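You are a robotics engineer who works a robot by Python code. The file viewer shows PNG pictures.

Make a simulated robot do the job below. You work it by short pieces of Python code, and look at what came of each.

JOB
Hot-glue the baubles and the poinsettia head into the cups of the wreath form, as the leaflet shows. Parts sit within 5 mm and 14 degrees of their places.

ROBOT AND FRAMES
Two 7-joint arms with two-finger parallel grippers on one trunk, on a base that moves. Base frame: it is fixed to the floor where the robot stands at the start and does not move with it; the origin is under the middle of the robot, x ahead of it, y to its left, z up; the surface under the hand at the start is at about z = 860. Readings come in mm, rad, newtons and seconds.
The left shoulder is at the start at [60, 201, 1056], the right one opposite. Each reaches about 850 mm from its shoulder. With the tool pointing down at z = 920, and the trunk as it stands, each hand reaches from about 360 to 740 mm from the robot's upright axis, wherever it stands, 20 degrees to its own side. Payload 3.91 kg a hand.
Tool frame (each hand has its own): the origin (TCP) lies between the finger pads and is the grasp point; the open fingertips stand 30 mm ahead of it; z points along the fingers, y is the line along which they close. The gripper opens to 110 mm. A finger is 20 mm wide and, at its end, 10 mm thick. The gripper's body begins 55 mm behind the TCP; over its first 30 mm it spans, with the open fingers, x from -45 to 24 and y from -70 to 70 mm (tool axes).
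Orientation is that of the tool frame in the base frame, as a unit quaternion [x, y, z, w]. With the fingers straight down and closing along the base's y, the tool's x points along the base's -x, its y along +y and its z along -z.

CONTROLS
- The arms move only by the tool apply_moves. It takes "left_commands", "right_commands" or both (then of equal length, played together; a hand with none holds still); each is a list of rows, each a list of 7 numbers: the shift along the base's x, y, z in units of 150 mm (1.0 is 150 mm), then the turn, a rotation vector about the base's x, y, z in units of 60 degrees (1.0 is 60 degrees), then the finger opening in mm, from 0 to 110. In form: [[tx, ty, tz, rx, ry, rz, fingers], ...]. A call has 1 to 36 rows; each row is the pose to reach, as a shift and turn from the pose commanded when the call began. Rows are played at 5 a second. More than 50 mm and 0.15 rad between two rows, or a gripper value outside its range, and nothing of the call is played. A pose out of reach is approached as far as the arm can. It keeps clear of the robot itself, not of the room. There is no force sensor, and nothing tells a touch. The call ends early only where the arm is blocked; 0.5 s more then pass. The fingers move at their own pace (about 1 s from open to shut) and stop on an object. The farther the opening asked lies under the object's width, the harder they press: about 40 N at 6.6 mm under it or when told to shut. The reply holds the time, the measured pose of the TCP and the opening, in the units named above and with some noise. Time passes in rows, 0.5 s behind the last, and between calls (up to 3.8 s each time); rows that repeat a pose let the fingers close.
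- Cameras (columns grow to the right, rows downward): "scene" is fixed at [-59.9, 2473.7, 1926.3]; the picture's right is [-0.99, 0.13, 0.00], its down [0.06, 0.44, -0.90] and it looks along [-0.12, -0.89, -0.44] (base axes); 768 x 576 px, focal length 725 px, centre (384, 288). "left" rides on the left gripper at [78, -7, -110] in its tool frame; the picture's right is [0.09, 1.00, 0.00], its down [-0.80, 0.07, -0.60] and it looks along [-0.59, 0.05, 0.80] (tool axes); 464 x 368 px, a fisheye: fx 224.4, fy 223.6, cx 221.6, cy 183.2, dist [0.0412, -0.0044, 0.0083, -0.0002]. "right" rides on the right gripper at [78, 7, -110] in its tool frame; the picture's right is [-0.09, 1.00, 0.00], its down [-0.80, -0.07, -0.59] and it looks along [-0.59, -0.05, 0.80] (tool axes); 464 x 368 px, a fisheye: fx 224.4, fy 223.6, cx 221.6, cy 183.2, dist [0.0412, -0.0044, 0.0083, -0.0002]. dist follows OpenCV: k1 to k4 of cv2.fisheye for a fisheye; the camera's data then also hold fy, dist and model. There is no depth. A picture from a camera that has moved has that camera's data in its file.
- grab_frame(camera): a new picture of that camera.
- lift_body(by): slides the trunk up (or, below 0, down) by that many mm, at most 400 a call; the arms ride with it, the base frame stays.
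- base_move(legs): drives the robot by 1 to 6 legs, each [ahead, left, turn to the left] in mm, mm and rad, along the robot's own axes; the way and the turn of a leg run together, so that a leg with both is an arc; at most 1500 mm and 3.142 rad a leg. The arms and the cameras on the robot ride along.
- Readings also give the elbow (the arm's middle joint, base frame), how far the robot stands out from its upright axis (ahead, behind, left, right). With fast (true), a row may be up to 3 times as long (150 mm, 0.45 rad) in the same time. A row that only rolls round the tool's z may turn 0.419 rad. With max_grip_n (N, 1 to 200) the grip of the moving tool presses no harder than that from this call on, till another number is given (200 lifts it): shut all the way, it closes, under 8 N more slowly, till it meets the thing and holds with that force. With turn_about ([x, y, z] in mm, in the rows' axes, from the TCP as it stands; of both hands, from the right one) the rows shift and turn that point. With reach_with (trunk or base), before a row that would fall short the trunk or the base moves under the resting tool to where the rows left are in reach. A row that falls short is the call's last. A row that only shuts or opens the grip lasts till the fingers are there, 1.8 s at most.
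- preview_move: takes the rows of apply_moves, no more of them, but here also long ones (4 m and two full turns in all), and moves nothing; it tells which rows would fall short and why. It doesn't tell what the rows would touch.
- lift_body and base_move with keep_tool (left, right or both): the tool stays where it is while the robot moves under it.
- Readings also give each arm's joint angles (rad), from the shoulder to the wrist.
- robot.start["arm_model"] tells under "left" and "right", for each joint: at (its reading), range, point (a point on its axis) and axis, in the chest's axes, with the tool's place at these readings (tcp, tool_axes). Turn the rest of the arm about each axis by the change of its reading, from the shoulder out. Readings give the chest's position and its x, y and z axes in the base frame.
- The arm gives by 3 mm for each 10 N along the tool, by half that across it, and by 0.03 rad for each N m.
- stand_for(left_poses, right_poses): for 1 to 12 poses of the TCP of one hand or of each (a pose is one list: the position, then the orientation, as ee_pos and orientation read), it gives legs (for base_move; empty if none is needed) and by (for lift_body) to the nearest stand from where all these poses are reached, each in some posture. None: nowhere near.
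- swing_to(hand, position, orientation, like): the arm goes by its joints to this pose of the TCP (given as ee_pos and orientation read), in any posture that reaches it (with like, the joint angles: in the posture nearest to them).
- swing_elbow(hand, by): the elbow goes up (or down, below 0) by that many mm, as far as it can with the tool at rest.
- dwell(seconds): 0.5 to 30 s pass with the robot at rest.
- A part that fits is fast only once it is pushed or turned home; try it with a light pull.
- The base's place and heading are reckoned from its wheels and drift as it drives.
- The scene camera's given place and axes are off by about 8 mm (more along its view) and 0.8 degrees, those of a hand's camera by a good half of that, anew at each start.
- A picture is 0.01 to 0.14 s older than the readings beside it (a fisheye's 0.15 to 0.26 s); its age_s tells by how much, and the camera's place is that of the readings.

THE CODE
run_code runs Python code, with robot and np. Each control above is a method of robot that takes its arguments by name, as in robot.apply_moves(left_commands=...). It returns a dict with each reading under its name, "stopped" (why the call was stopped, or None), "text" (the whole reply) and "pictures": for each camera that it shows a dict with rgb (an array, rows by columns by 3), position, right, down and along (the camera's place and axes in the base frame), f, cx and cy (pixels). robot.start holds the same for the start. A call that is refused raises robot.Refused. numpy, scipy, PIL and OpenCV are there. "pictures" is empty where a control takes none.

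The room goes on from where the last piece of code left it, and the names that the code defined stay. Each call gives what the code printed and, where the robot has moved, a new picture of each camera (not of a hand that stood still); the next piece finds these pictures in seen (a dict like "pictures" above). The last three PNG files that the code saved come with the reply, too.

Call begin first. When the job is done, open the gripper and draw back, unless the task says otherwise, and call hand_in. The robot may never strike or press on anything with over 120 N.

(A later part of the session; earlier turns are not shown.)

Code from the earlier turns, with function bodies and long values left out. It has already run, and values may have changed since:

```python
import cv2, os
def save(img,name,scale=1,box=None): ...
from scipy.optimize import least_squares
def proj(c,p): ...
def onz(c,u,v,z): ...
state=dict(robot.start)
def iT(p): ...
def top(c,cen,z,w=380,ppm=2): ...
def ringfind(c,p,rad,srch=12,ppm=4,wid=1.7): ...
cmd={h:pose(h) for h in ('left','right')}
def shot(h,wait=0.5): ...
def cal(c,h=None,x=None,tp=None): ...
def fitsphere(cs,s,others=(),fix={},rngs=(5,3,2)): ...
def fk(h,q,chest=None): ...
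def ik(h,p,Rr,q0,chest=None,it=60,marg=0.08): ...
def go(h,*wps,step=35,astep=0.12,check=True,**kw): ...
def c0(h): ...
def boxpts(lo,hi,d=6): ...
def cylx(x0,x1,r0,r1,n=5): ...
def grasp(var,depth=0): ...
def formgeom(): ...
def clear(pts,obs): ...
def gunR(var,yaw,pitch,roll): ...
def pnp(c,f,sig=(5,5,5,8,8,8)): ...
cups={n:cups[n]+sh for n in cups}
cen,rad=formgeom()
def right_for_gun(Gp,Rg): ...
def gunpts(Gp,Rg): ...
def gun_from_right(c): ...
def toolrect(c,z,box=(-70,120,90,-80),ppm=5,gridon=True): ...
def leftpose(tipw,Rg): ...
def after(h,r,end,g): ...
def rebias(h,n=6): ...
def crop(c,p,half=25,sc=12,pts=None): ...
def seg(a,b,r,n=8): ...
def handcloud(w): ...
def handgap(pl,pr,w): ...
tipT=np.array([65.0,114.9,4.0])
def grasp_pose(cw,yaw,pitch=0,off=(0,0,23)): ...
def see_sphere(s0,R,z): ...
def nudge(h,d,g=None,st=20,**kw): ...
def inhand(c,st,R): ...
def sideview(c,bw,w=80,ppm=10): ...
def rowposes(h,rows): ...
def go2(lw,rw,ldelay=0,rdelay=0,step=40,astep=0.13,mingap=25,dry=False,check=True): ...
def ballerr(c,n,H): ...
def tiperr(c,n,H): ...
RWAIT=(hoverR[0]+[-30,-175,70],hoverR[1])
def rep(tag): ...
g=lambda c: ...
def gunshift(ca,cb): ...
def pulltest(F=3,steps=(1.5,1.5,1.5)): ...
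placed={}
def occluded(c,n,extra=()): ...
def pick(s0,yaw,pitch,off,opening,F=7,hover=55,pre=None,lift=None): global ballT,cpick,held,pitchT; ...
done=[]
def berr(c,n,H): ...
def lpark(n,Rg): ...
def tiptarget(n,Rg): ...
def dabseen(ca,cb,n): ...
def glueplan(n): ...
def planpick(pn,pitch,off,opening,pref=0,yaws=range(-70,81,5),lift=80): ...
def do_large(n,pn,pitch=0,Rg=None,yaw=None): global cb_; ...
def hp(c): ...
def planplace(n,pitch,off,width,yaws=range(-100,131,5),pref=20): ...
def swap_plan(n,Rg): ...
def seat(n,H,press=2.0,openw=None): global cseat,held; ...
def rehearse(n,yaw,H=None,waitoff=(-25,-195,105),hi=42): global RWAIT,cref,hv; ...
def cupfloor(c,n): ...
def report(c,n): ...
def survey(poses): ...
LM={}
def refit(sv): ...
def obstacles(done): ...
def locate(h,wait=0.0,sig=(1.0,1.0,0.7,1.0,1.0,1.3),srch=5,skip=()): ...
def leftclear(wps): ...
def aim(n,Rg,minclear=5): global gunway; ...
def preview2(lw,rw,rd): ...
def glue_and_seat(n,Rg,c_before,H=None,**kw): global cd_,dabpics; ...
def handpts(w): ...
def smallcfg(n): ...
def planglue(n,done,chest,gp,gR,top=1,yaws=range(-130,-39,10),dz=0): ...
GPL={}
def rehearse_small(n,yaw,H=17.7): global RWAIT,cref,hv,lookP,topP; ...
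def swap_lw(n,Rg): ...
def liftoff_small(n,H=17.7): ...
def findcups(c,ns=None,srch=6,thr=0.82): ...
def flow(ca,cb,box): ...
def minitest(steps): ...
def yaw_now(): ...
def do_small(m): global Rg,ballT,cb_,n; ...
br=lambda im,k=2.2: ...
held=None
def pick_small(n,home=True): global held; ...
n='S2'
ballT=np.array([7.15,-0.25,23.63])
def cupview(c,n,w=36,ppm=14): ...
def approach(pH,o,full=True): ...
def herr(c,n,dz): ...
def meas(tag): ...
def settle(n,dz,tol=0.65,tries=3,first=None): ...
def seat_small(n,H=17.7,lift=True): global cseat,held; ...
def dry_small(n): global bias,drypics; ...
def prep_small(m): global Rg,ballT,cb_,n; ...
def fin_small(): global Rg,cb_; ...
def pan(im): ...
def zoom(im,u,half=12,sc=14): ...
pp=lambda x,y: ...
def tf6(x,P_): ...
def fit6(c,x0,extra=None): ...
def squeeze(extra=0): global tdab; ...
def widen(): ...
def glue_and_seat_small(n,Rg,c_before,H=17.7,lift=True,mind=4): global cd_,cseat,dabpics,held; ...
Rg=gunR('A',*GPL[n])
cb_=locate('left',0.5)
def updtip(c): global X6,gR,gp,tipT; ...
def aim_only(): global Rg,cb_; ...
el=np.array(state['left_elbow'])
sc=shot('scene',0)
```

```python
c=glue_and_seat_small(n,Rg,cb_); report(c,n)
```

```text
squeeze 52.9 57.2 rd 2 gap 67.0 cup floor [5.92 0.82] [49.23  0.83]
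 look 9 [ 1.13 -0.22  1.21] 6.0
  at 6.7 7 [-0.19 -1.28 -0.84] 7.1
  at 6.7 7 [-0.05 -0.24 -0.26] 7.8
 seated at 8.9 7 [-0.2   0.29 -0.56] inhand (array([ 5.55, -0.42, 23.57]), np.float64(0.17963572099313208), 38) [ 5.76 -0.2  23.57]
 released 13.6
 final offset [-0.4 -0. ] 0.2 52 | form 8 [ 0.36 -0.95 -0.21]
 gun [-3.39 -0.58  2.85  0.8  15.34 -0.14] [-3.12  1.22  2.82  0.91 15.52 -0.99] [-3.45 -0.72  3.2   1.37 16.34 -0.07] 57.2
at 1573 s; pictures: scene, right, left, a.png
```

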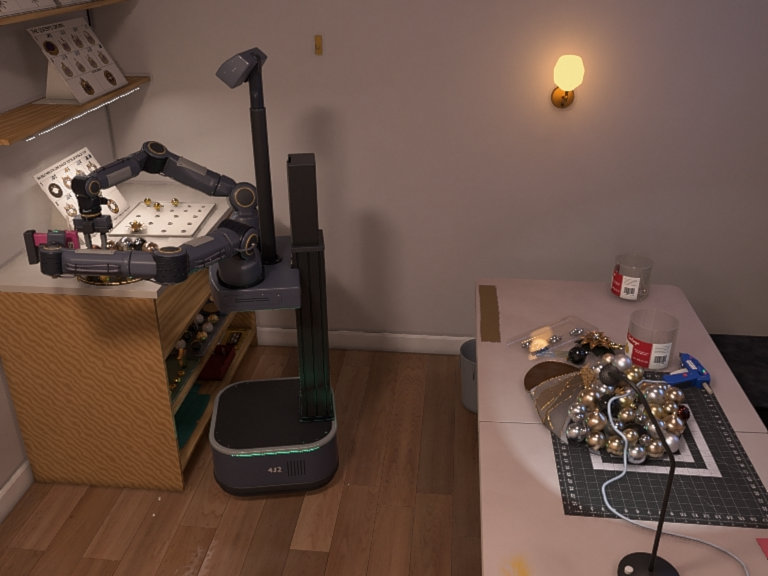

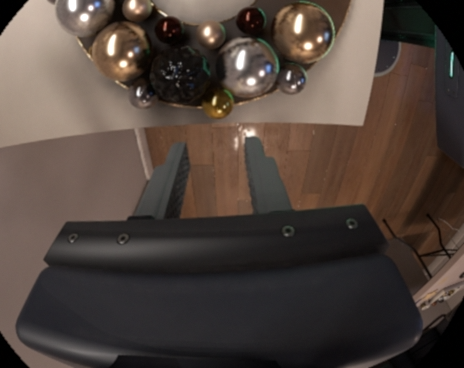

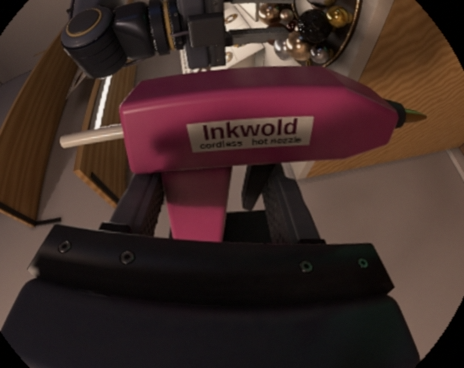

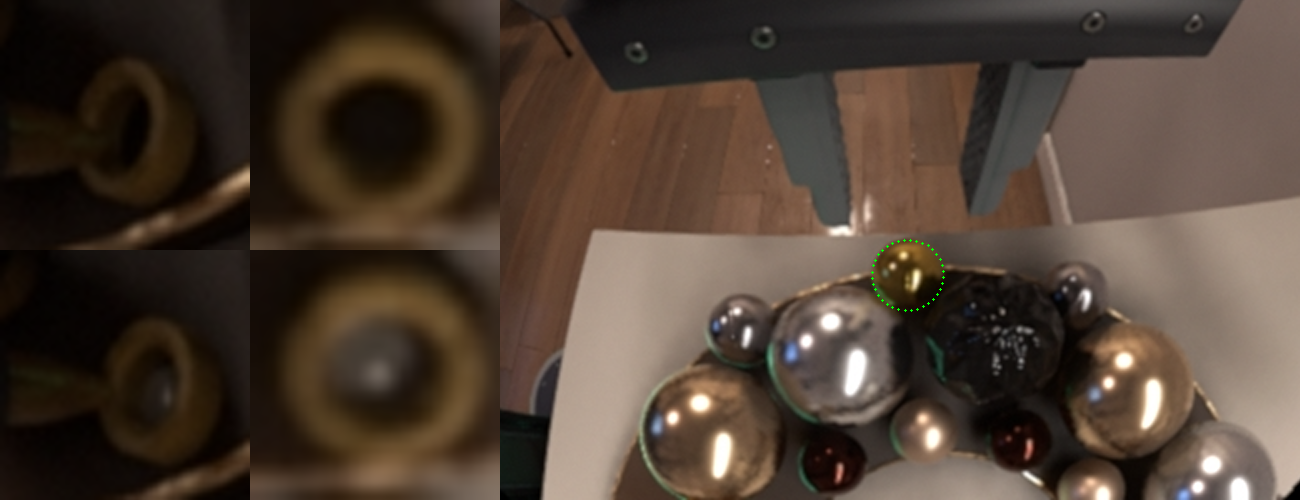

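```python
updtip(shot('left',0)); print(smallcfg('S3')); e=prep_small('S3')
```

```text
('g3', np.float64(18.651083823191257), 0, array([ 6.5,  0. , 24. ]))
 pick 0 37.7 [ 1.08  0.83  0.62  0.57 -0.71  1.57 -0.78]
 seen [ 0.33 -0.32  0.  ] 0.1 72
 before close [ 6.63 -0.56 24.33] 1 0.1 70
 closed 30.8 [ 6.4  -0.32 24.16] 0.1 41
 in hand (array([ 6.3 , -0.48, 24.25]), np.float64(0.11531281143455718), 42) 30.8
 high 8 [ 0.88  3.42 -0.31] 0.22
 look 7 [-0.72  0.13 -0.31] 0.21 []
 direct [-0.81  0.41  0.  ] 0.18 [-0.52  0.46  0.  ] 0.17
  at 6.7 7 [ 0.52 -0.86 -0.13] 49.3
  at 6.7 7 [-0.43 -0.36  0.06] 50.3
 dry 1.3 [-0.44  1.23  0.78] (array([ 6.12, -0.52, 24.25]), np.float64(0.14163080769867165), 38)
at 1610 s; pictures: scene, right, left, a.png
```

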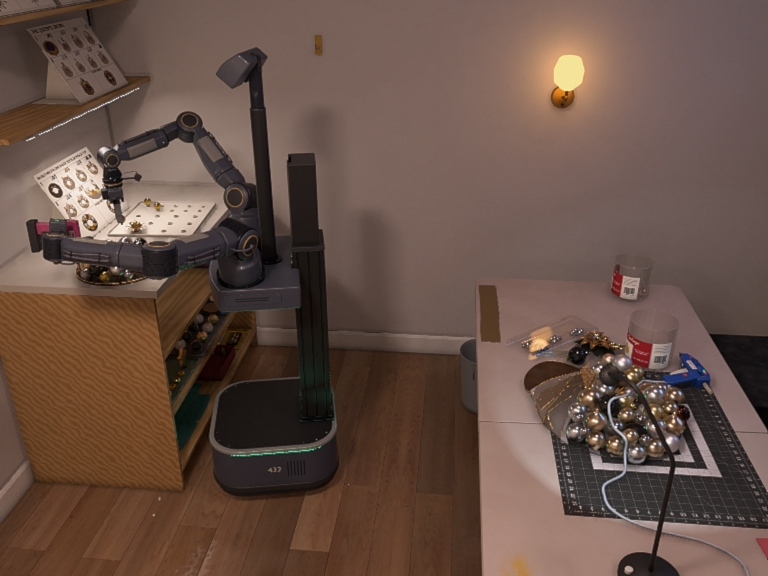

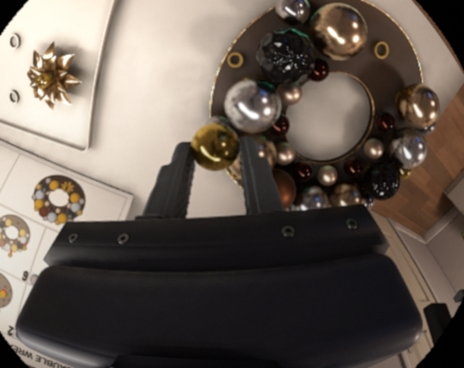

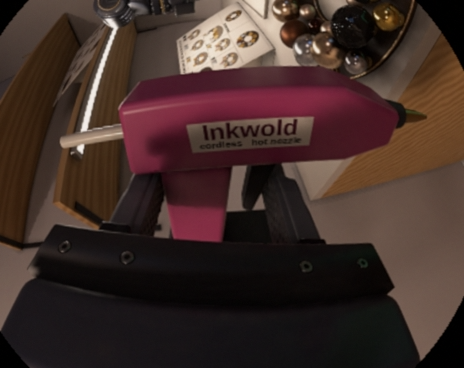

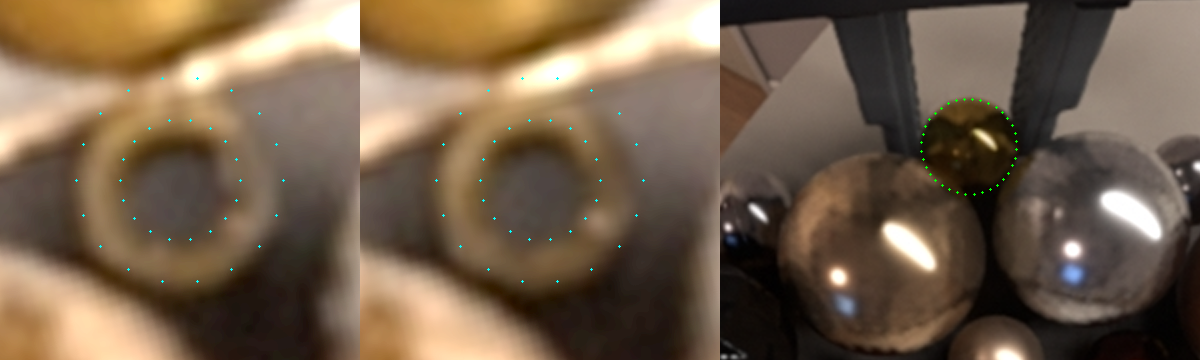

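```python
def dry2(depth=0.6):
    o=rad[n]
    go('right',topP,(lookP[0],None,None,26),(None,None),(None,None),check=False)
    c=locate('right',0.5); q2,s2_=ringfind(c,cups[n],7,2); print(' direct',q2-cups[n],round(s2_,2)); drypics[1]=c
    e=herr(c,n,38)-o*5; pH=cmd['right'][0]-o*4.5-[0,0,31.3]-e*0.7
    go('right',(pH+o*3.5+[0,0,18],None),(pH+o*0.4+[0,0,5],None,None,14),(pH,None,None,5.2),(None,None),(None,None),check=False)
    c,e=settle(n,6.7,tries=4,tol=0.5); p=cmd['right'][0]-[0,0,e[2]*0.7]
    go('right',(p+[0,0,-3.7],None,None,2.8),(None,None),(None,None),check=False); c=locate('right',0.5); print(' dry 3',herr(c,n,3))
    go('right',(p+[0,0,depth-6.7],None,None,2.8),(None,None),(None,None),check=False); c=locate('right',0.5); e=herr(c,n,depth); print(' dry',depth,e,inhand(c,ballT,held)); drypics[2]=c
    go('right',(p+[0,0,2],None,None,4),(p+o*3+[0,0,19],None,None,12),topP,RWAIT,check=False)
bias=np.array([-0.6,0.42,0]); dry2(); print(ballT)
save(cupview(drypics[1],n,30,16),'a.png')
```

```text
direct [-0.63  0.33  0.  ] 0.14
  at 6.7 7 [ 0.54  0.19 -0.59] 58.6
  at 6.7 7 [0.55 0.07 0.45] 59.3
 dry 3 [-0.26 -0.34  0.12]
 dry 0.6 [ 0.   -0.31 -0.56] (array([ 6.27, -0.45, 24.25]), np.float64(0.13053993539654662), 37)
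[ 6.41 -0.2  24.25]
at 1621 s; pictures: scene, a.png
```

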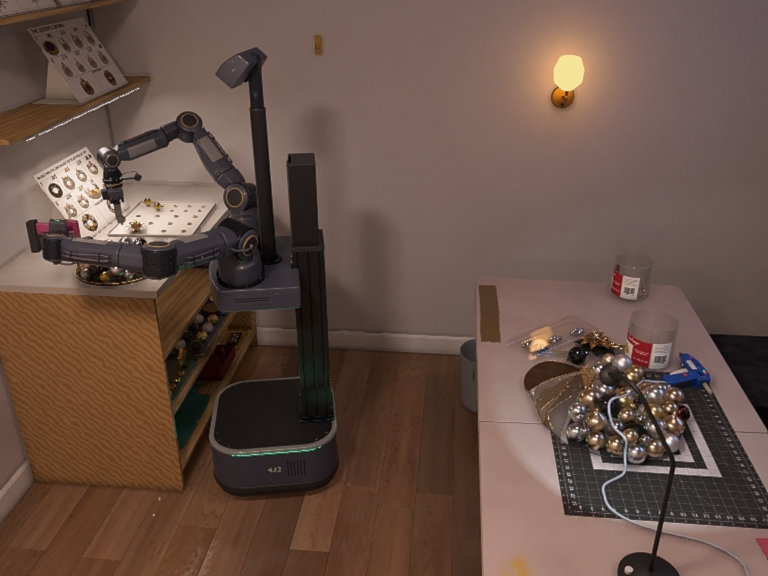

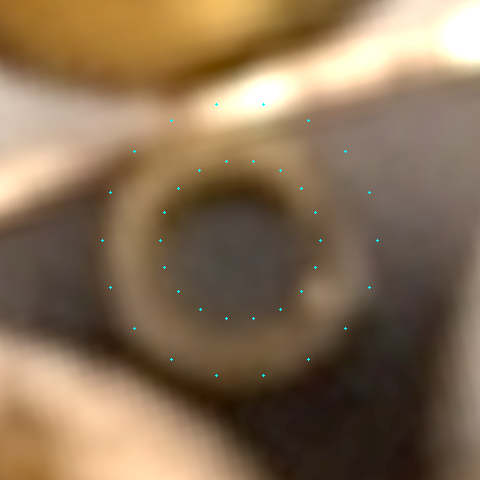

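```python
def cupfloor(c,n):
    q=cups[n]+bias; im=top(c,q-[0,0,3],q[2]-3,5,4).astype(float); return im[...,2].mean(),0
print(cupfloor(cref,n),cupfloor(drypics[1],n))
aim_only()
```

```text
(np.float64(20.9425), 0) (np.float64(23.0875), 0)
 gun path clear 15.0
 tip 25 1 [-1.48 -1.51  1.82] 0.2 [-1.37 -0.12 -0.07] [-3.64 -0.66  3.31  1.16 17.15 -0.25]
 tip 6 1 [-0.64  0.82  0.13] 0.22 [-0.53 -0.27  0.06] 
 tip 0 1 [-0.83  0.9  -0.7 ] 0.23 [-0.8  -0.12 -0.07] 
 tip 0 1 [ 0.09  0.54 -0.62] 0.24 [-0.32 -0.2   0.04]
at 1629 s; pictures: scene, left, a.png
```

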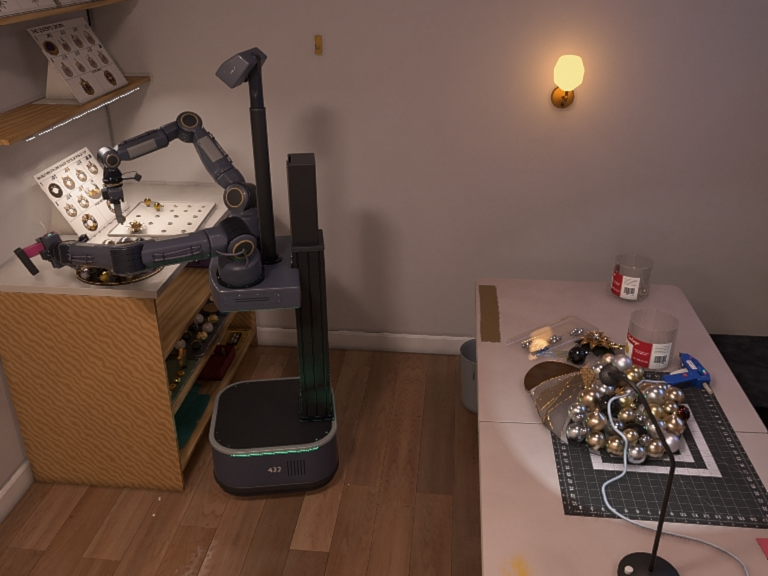

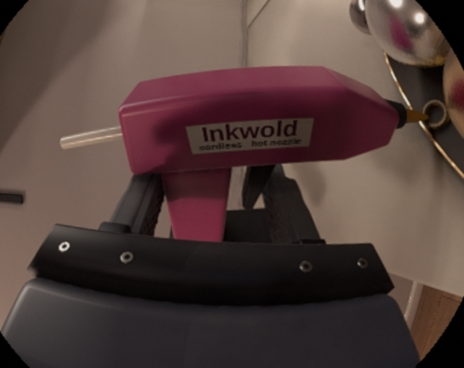

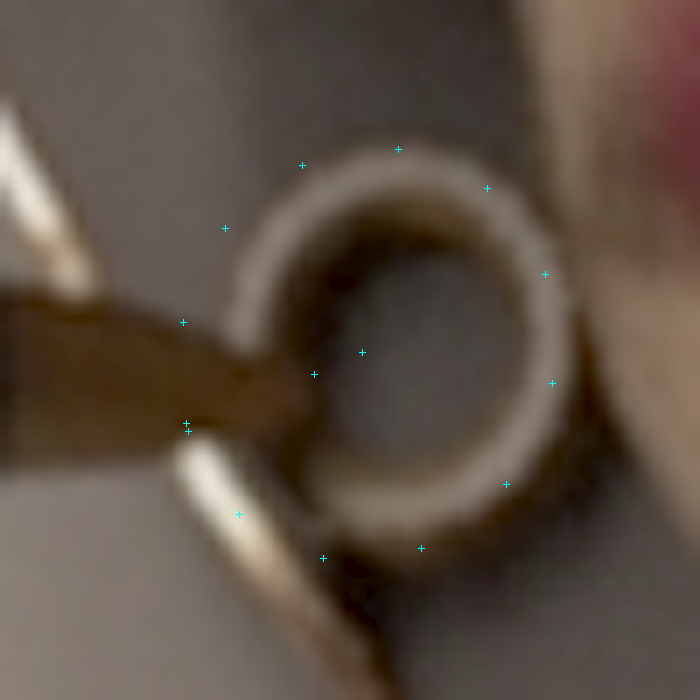

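```python
def showtip(c):
    tipw=c['tp'][0]+c['tp'][1].apply(tipT); r=8.6 if n[0]=='S' else 11
    im=crop(c,cups[n],25,14,[cups[n],tipw]+[cups[n]+r*np.array([np.cos(a),np.sin(a),0]) for a in np.arange(0,6.28,0.52)])[0]; save(np.clip((im/255.)**0.6*255,0,255).astype(np.uint8),'a.png')
def cupshift(c,du):
    u=proj(c,cups[n])+np.array(du)/14
    return least_squares(lambda x:np.r_[(proj(c,cups[n]+x)-u)/0.2,x/[1,1,0.6]],np.zeros(3)).x
d=cupshift(cb_,[36,-10]); e=cb_['tp'][0]+cb_['tp'][1].apply(tipT)-tiptarget(n,Rg)-d; print(d,e)
nudge('left',-e*0.85,check=False); cb_=locate('left',0.5); updtip(cb_); print(cb_['tp'][0]+cb_['tp'][1].apply(tipT)-tiptarget(n,Rg)); showtip(cb_)
```

```text
[-1.57  0.17 -0.17] [ 1.66  0.36 -0.44]
[-1.16  1.2   0.47]
at 1630 s; pictures: scene, a.png
```

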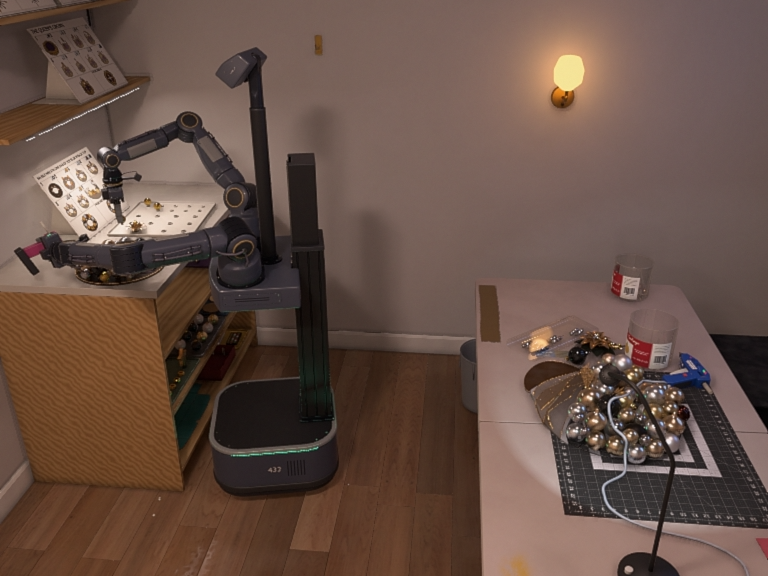

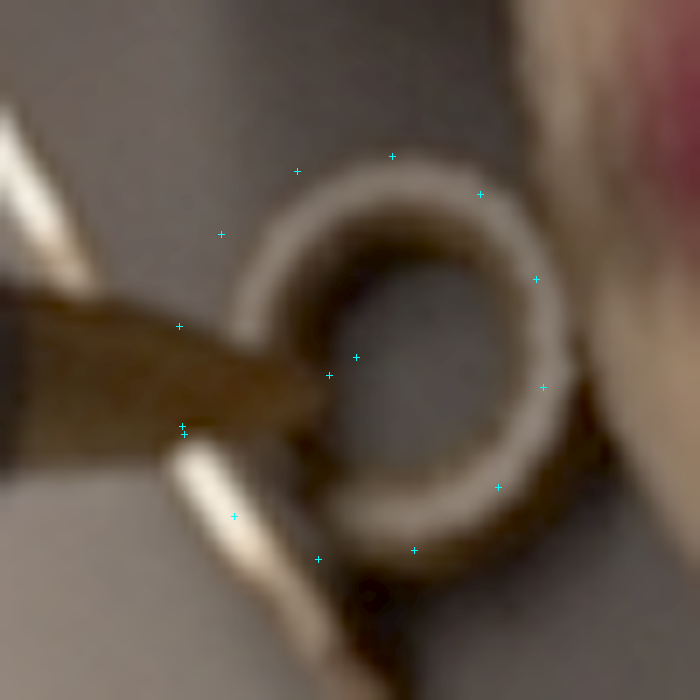

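```python
c=glue_and_seat_small(n,Rg,cb_); report(c,n)
```

```text
squeeze 52.9 56.9 rd 4 gap 72.0 cup floor [20.94  0.  ] [30.64  0.  ]
 look 8 [ 0.24 -0.68  0.2 ] 5.9
  at 6.7 7 [ 0.39 -0.7  -0.72] 7.0
  at 6.7 7 [-0.35  0.14  0.38] 7.7
 seated at 8.8 7 [ 0.01  0.53 -0.94] inhand (array([ 6.29, -0.48, 24.25]), np.float64(0.13284898720542682), 36) [ 6.41 -0.2  24.25]
 pressed more [-0.7   0.12 -0.84]
 released 14.2
 final offset [-1.42  0.56] 0.13 57 | form 8 [-0.53 -0.74 -0.68]
 gun [-3.68 -0.54  3.5   0.88 18.3  -0.8 ] [-3.42  1.26  3.43  1.12 18.25 -1.63] [-3.73 -0.44  3.84  0.71 18.79 -0.87] 56.9
at 1647 s; pictures: scene, right, left, a.png
```

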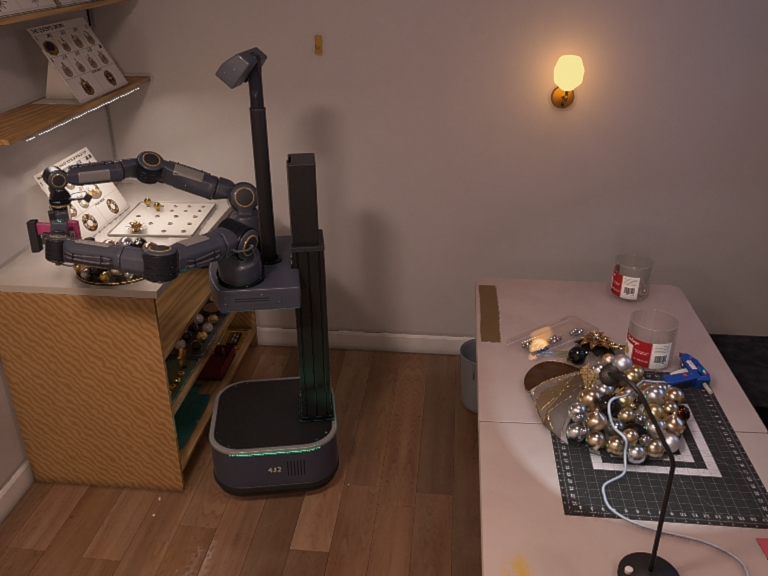

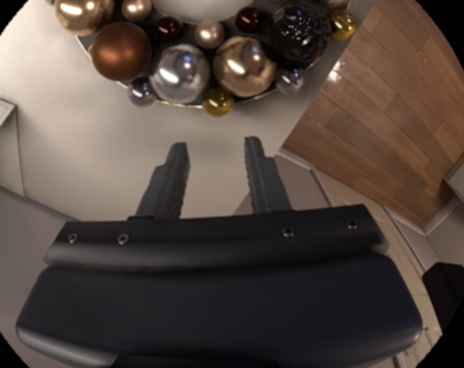

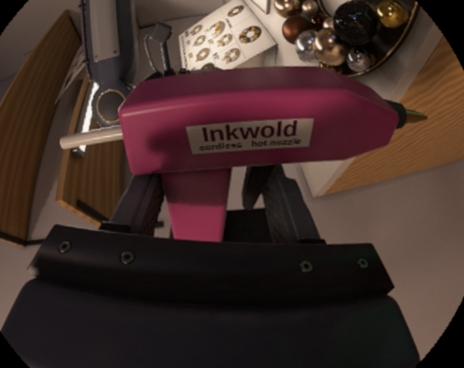

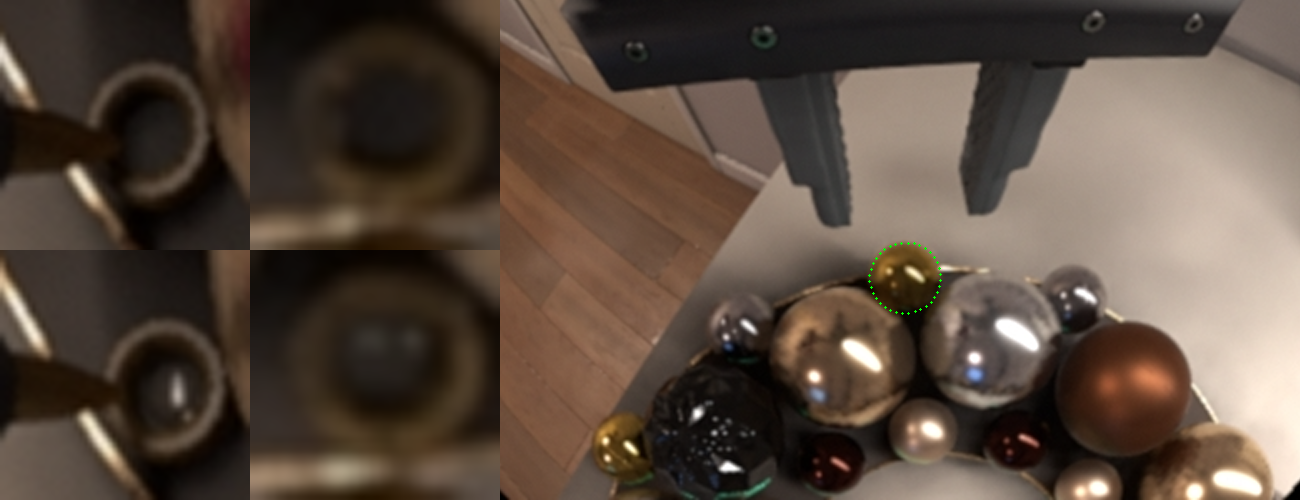

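```python
updtip(shot('left',0)); print(smallcfg('S5')); e=prep_small('S5')
```

```text
('g2', np.float64(-43.419093611328606), 0, array([ 6.5,  0. , 24. ]))
 pick 0 27.8 [ 0.92  0.89  0.63  0.52 -0.77  1.6  -0.65]
 seen [ 0.28 -0.18  0.  ] 0.1 72
 before close [ 6.75  0.11 24.25] 0 0.1 72
 closed 30.4 [ 5.85 -0.29 24.52] 0.09 41
 in hand (array([ 5.96, -0.4 , 24.38]), np.float64(0.11918260199864683), 41) 30.4
 high 9 [1.66 4.06 0.  ] 0.26
 look 9 [-1.09  0.08  0.03] 0.27 ['S5']
 direct [0.08 0.18 0.  ] 0.82 [0.12 0.24 0.  ] 0.79
  at 6.7 8 [ 0.77  0.87 -0.45] 45.2
  at 6.7 8 [-0.17  0.23 -0.33] 45.9
 dry 1.3 [-0.6  -0.08  0.36] (array([ 5.67, -0.89, 24.38]), np.float64(0.2609475876297278), 35)
at 1680 s; pictures: scene, right, left, a.png
```

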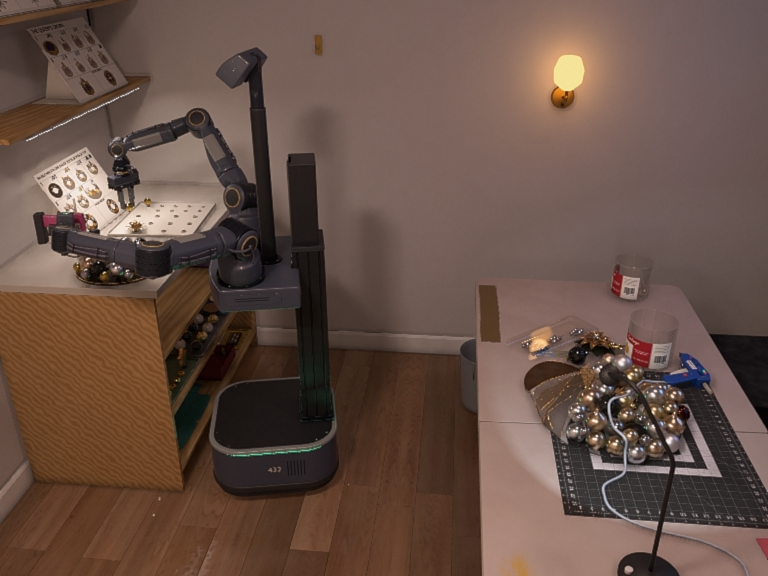

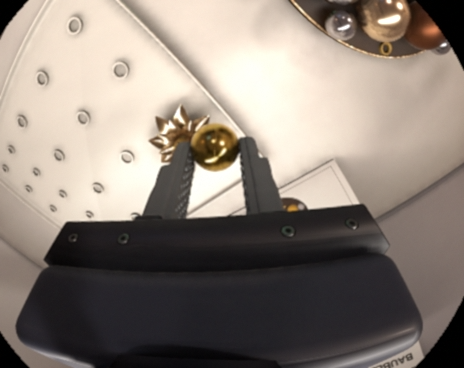

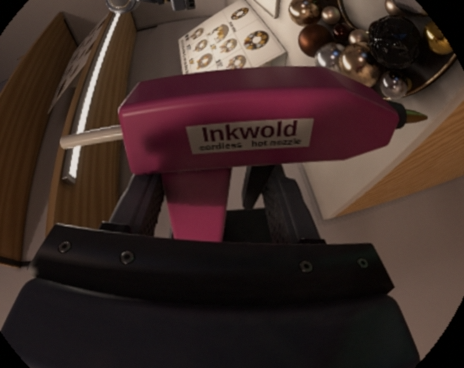

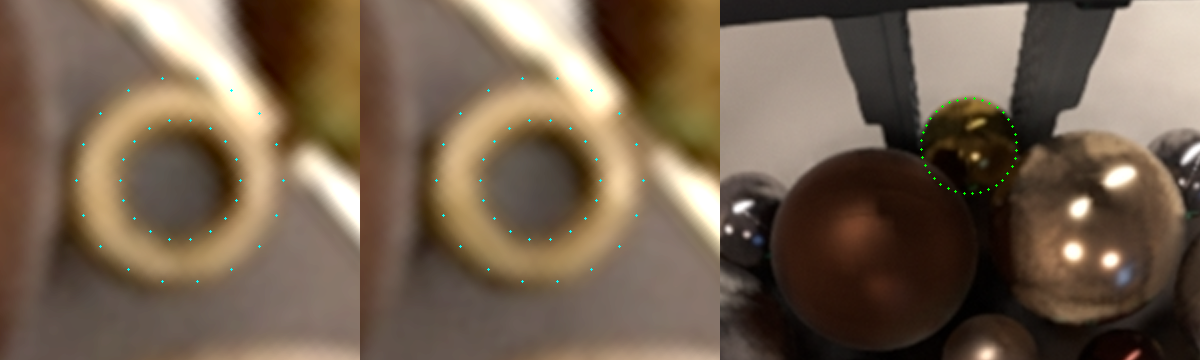

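```python
aim_only()
```

```text
gun path clear 14.7
 tip 25 0 [-0.81  0.4   0.25] 0 [0. 0. 0.] [-3.78 -0.57  3.86  1.   18.89 -0.48]
 tip 6 2 [1.15 1.72 1.68] 0.27 [-0.82  0.38 -0.16] 
 tip 0 2 [-0.21  0.75  0.16] 0.22 [-0.68  1.24 -0.29]
at 1687 s; pictures: scene, left, a.png
```

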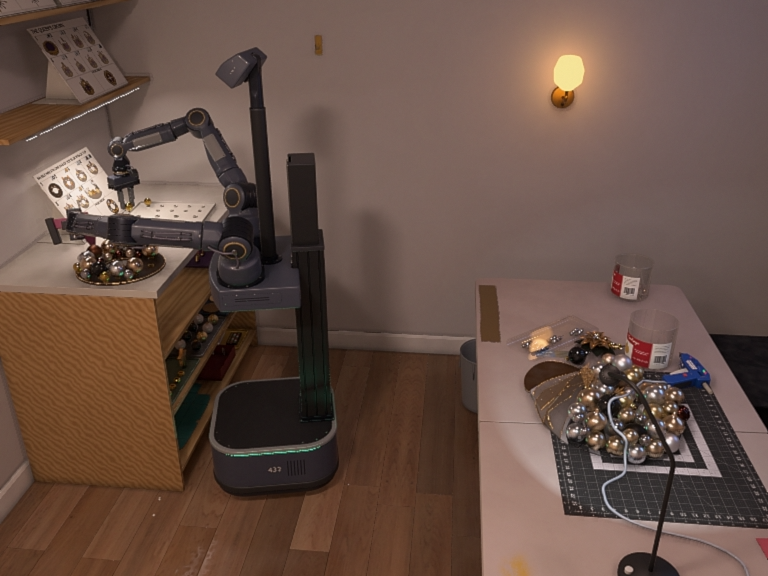

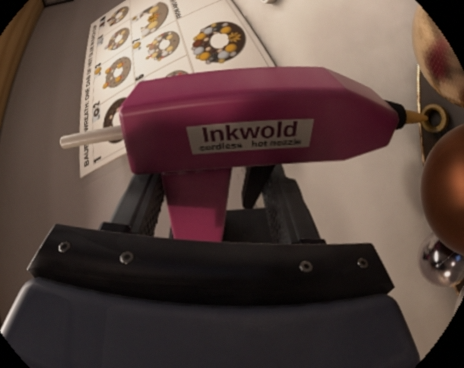

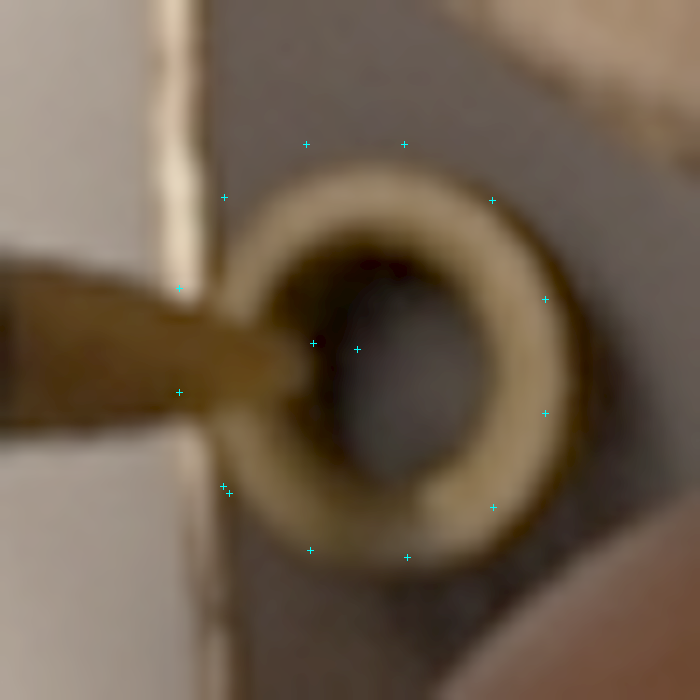

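```python
d=cupshift(cb_,[30,21]); e=cb_['tp'][0]+cb_['tp'][1].apply(tipT)-tiptarget(n,Rg)-d; print(d,e)
nudge('left',-e*0.85,check=False); cb_=locate('left',0.5); updtip(cb_); print(cb_['tp'][0]+cb_['tp'][1].apply(tipT)-tiptarget(n,Rg)); showtip(cb_)
```

```text
[-0.31  1.47 -0.16] [ 0.11 -0.73  0.32]
[-0.18  0.68  0.25]
at 1688 s; pictures: scene, a.png
```

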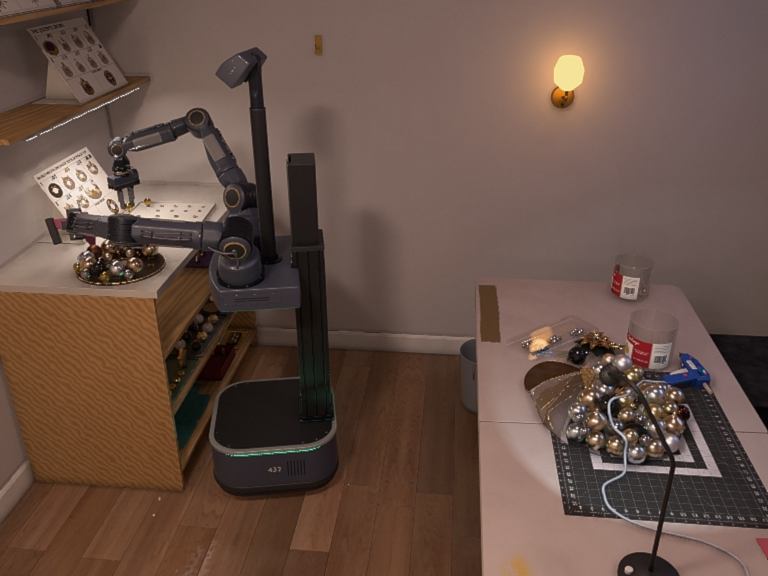

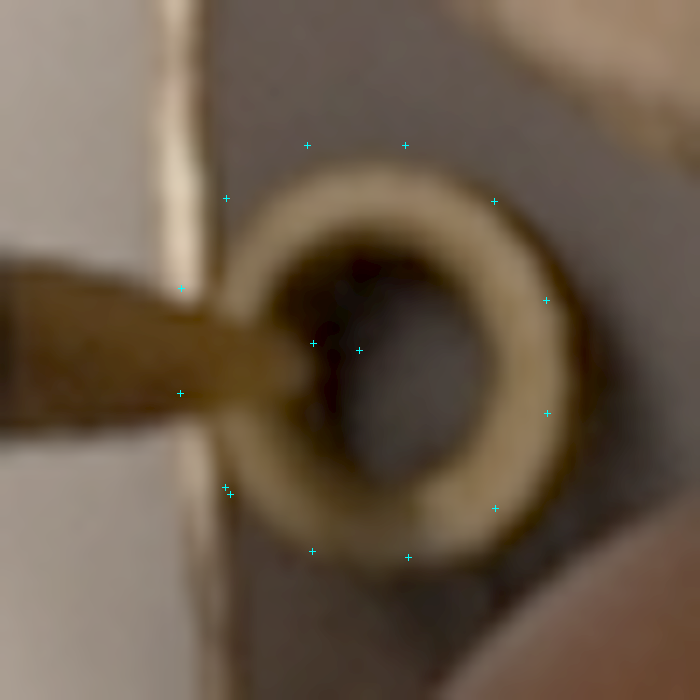

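```python
c=glue_and_seat_small(n,Rg,cb_); report(c,n)
```

```text
squeeze 53.6 57.3 rd 4 gap 74.0 cup floor [33.77  0.  ] [61.12  0.  ]
 look 9 [-2.18 -0.44 -0.53] 6.0
  at 6.7 8 [ 0.21 -0.37  0.25] 7.1
 seated at 8.2 8 [ 0.26  1.11 -1.67] inhand (array([ 5.97, -0.83, 24.38]), np.float64(0.1259910388025558), 30) [ 6.13 -0.2  24.38]
 pressed more [ 0.3   1.07 -1.84]
 released 13.3
 final offset [-0.34  0.78] 0.13 56 | form 8 [-0.78  0.72 -0.24]
 gun [-3.76 -0.58  3.86  0.97 18.98 -0.51] [-3.5   1.17  3.74  1.24 18.82 -1.21] [-3.86 -0.64  3.93  0.83 19.12 -0.29] 57.3
at 1705 s; pictures: scene, right, left, a.png
```

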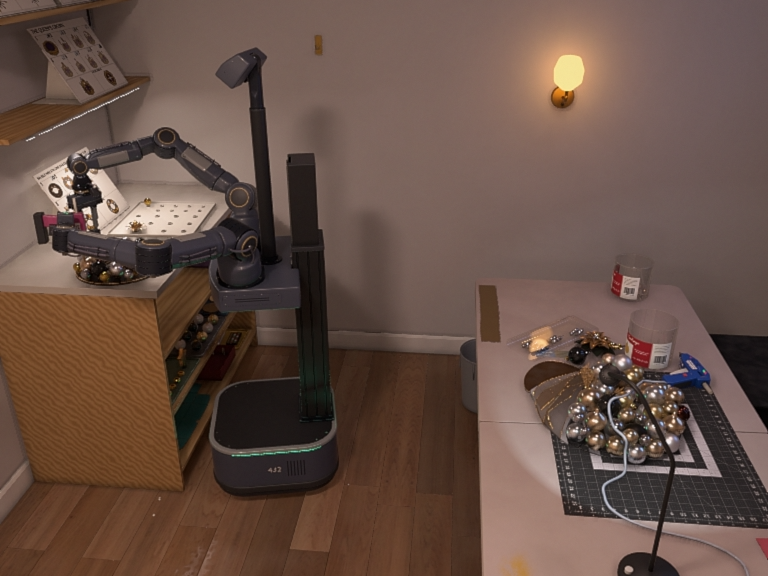

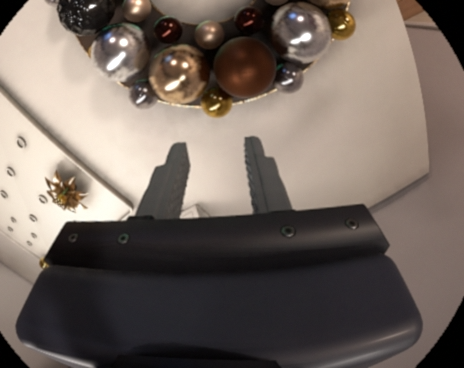

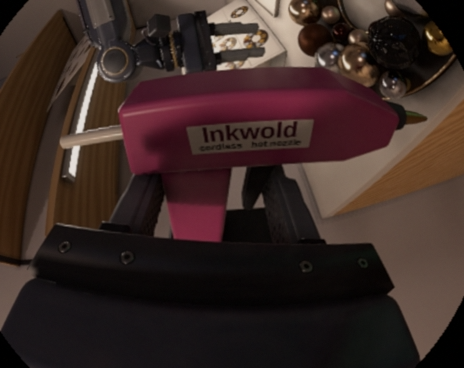

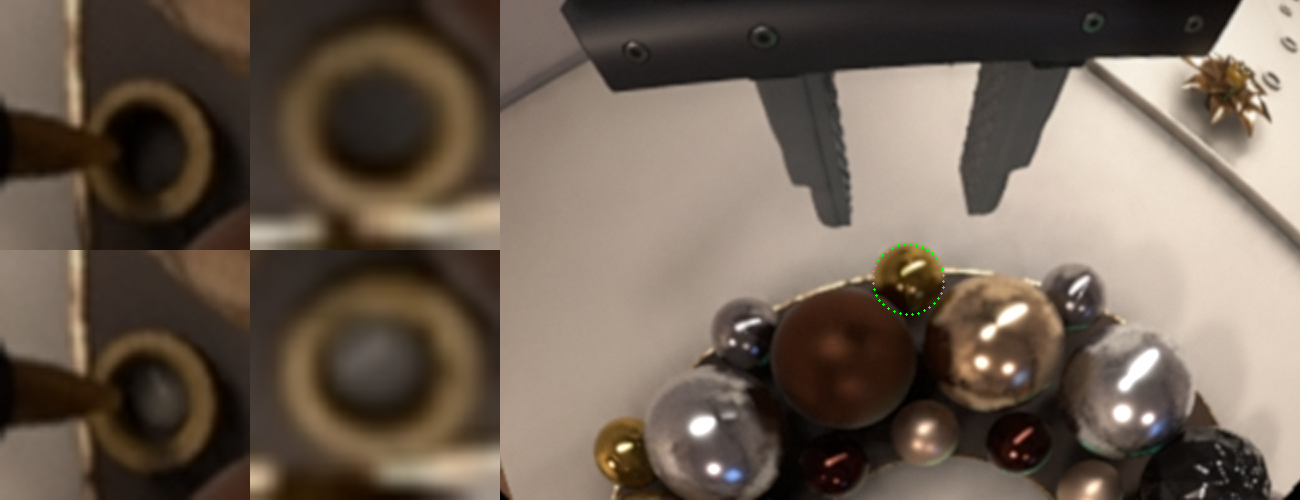

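```python
updtip(shot('left',0)); print(smallcfg('S7')); e=prep_small('S7')
```

```text
('g4', np.float64(74.59541619099744), 20, array([-5.8,  0. , 24. ]))
 pick -15 186.5 [ 1.02  0.93  0.73  0.46 -0.69  1.3  -0.51]
 seen [ 1.04 -0.61  0.  ] 0.08 72
 before close [-5.62  0.22 23.43] 1 0.1 72
 closed 30.8 [-5.84 -0.21 23.48] 0.13 43
 in hand (array([-5.7 , -0.41, 23.45]), np.float64(0.12640143740318166), 43) 30.8
 high 7 [-0.99  3.79  0.18] 0.33
 look 3 [-1.07  2.77 -0.48] 0.3 ['S7']
 direct [ 0.03 -0.06  0.  ] 0.88 [ 0.01 -0.06  0.  ] 0.87
  at 6.7 0 [ 0.45 -0.5  -0.4 ] 45.9
  at 6.7 0 [ 0.67 -0.57 -0.25] 46.6
  at 6.7 0 [1.29 1.03 0.38] 47.3
  at 6.7 0 [-0.59 -0.61  0.84] 48.0
 dry 1.3 [-0.18 -1.17 -0.1 ] (array([-5.33, -1.16, 23.45]), np.float64(0.25426469538608387), 42)
at 1741 s; pictures: scene, right, left, a.png
```

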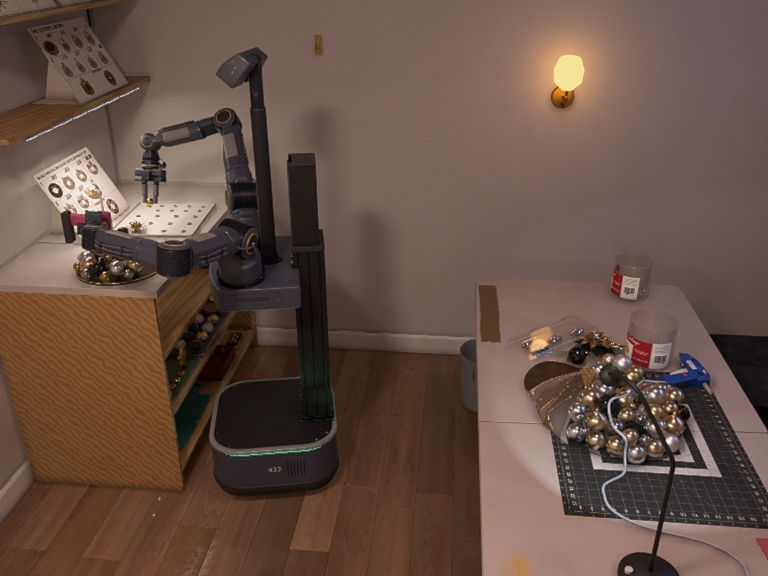

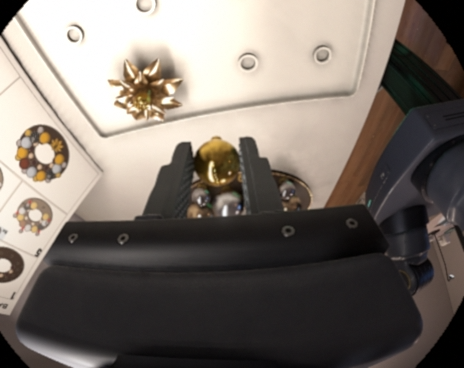

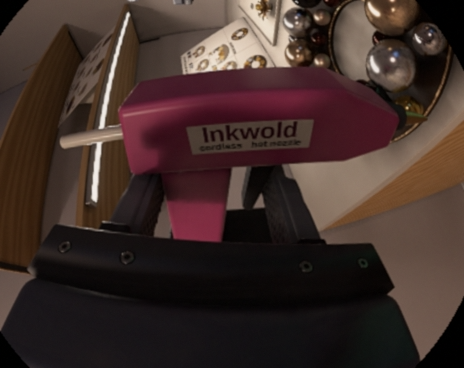

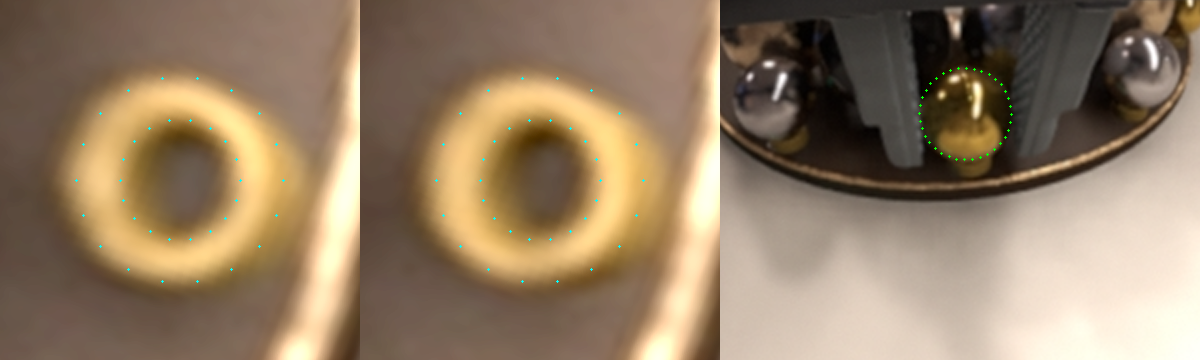

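```python
c=cal(shot('right')); print(inhand(c,ballT,held),ballT)
ims=[]
for cc in (c,drypics[2]):
    b=cc['tp'][0]+cc['tp'][1].apply(ballT); im=sideview(cc,b,60,10); im=np.clip((im/255.)**0.7*255,0,255).astype(np.uint8)
    for xx_ in (262,338): cv2.line(im,(xx_,380),(xx_,480),(0,255,255),1)
    ims.append(im)
save(np.hstack(ims),'a.png')
for m in ('S6','S8'):
    for cc in (cref,drypics[1]):
        oth=[o_ for o_,k_ in zip(obstacles(done),[f'b{i}' for i in range(9)]+list(done)) if k_!=m and np.linalg.norm(o_[:3]-cc['position'])<np.linalg.norm(placed[m][:3]-cc['position'])]
        s,e,k=fitsphere([cc],placed[m],oth,fix={2:cups[m][2]+17.7,3:15.6},rngs=(2.5,1.5)); print(m,s[:3]-cups[m],round(e,2),k,placed[m][:3]-cups[m])
```

```text
(array([-5.54, -0.27, 23.45]), np.float64(0.32073015110521297), 44) [-5.71 -0.2  23.45]
S6 [ 1.27  0.17 17.7 ] 0.26 72 [ 0.73  0.02 17.7 ]
S6 [ 1.4   0.56 17.7 ] 0.21 59 [ 0.73  0.02 17.7 ]
S8 [-1.09 -0.88 17.7 ] 0.36 58 [-0.68 -0.38 17.7 ]
S8 [-1.42 -0.89 17.7 ] 0.31 58 [-0.68 -0.38 17.7 ]
at 1742 s; pictures: scene, a.png
```

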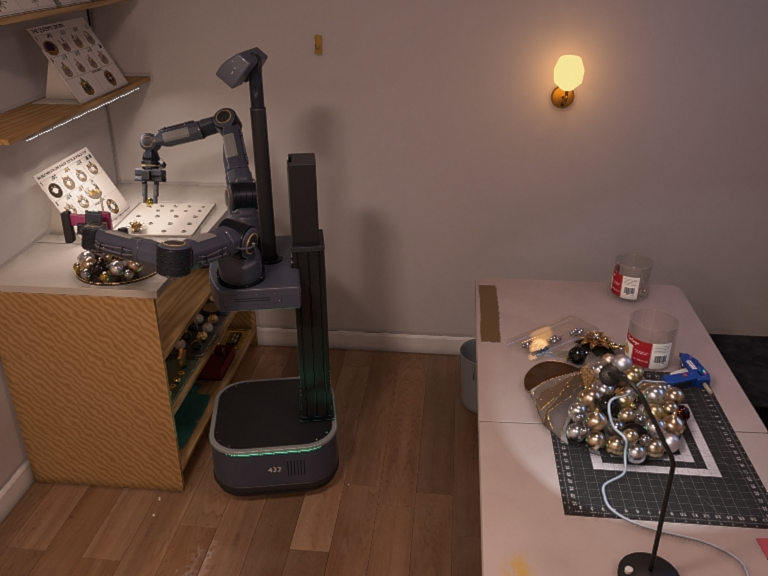

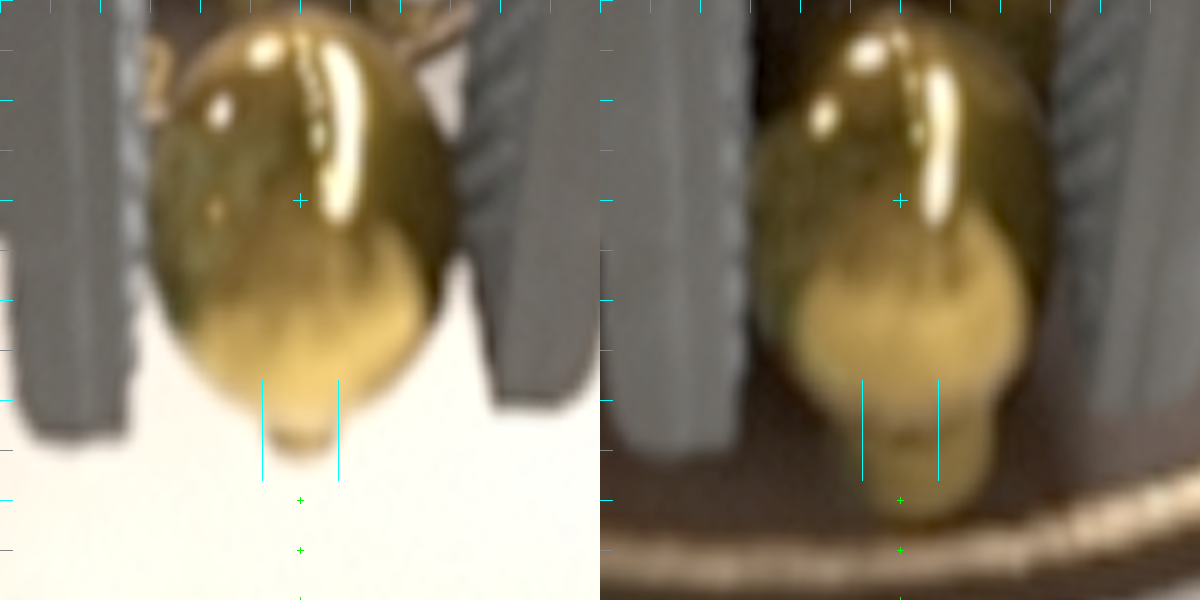

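```python
LM['S6']=np.r_[cups['S6']+[1.33,0.35,17.7],15.6]; LM['S8']=np.r_[cups['S8']+[-1.25,-0.88,17.7],15.6]
bias=np.zeros(3); o=rad[n]
go('right',topP,(lookP[0],None,None,26),(None,None),(None,None),check=False)
c=locate('right',0.5); q2,s2_=ringfind(c,cups[n],7,2); print(' direct',q2-cups[n],round(s2_,2),c['n'],c['e']); drypics[1]=c
e=herr(c,n,38)-o*5; pH=cmd['right'][0]-o*4.5-[0,0,31.3]-e*0.7
go('right',(pH+o*3.5+[0,0,18],None),(pH+o*0.4+[0,0,5],None,None,14),(pH,None,None,5.2),(None,None),(None,None),check=False)
c,e=settle(n,6.7,tries=4,tol=0.5)
b=c['tp'][0]+c['tp'][1].apply(ballT); im=sideview(c,b,60,10); im=np.clip((im/255.)**0.7*255,0,255).astype(np.uint8)
for xx_ in (262,338): cv2.line(im,(xx_,380),(xx_,480),(0,255,255),1)
save(np.hstack([im,cupview(c,n,40,15)]),'a.png')
```

```text
direct [ 0.04 -0.12  0.  ] 0.87 5 0.29027366023520074
  at 6.7 2 [ 0.52 -0.07 -0.27] 57.6
  at 6.7 2 [ 0.44 -0.13 -0.44] 58.4
at 1746 s; pictures: scene, right, a.png
```

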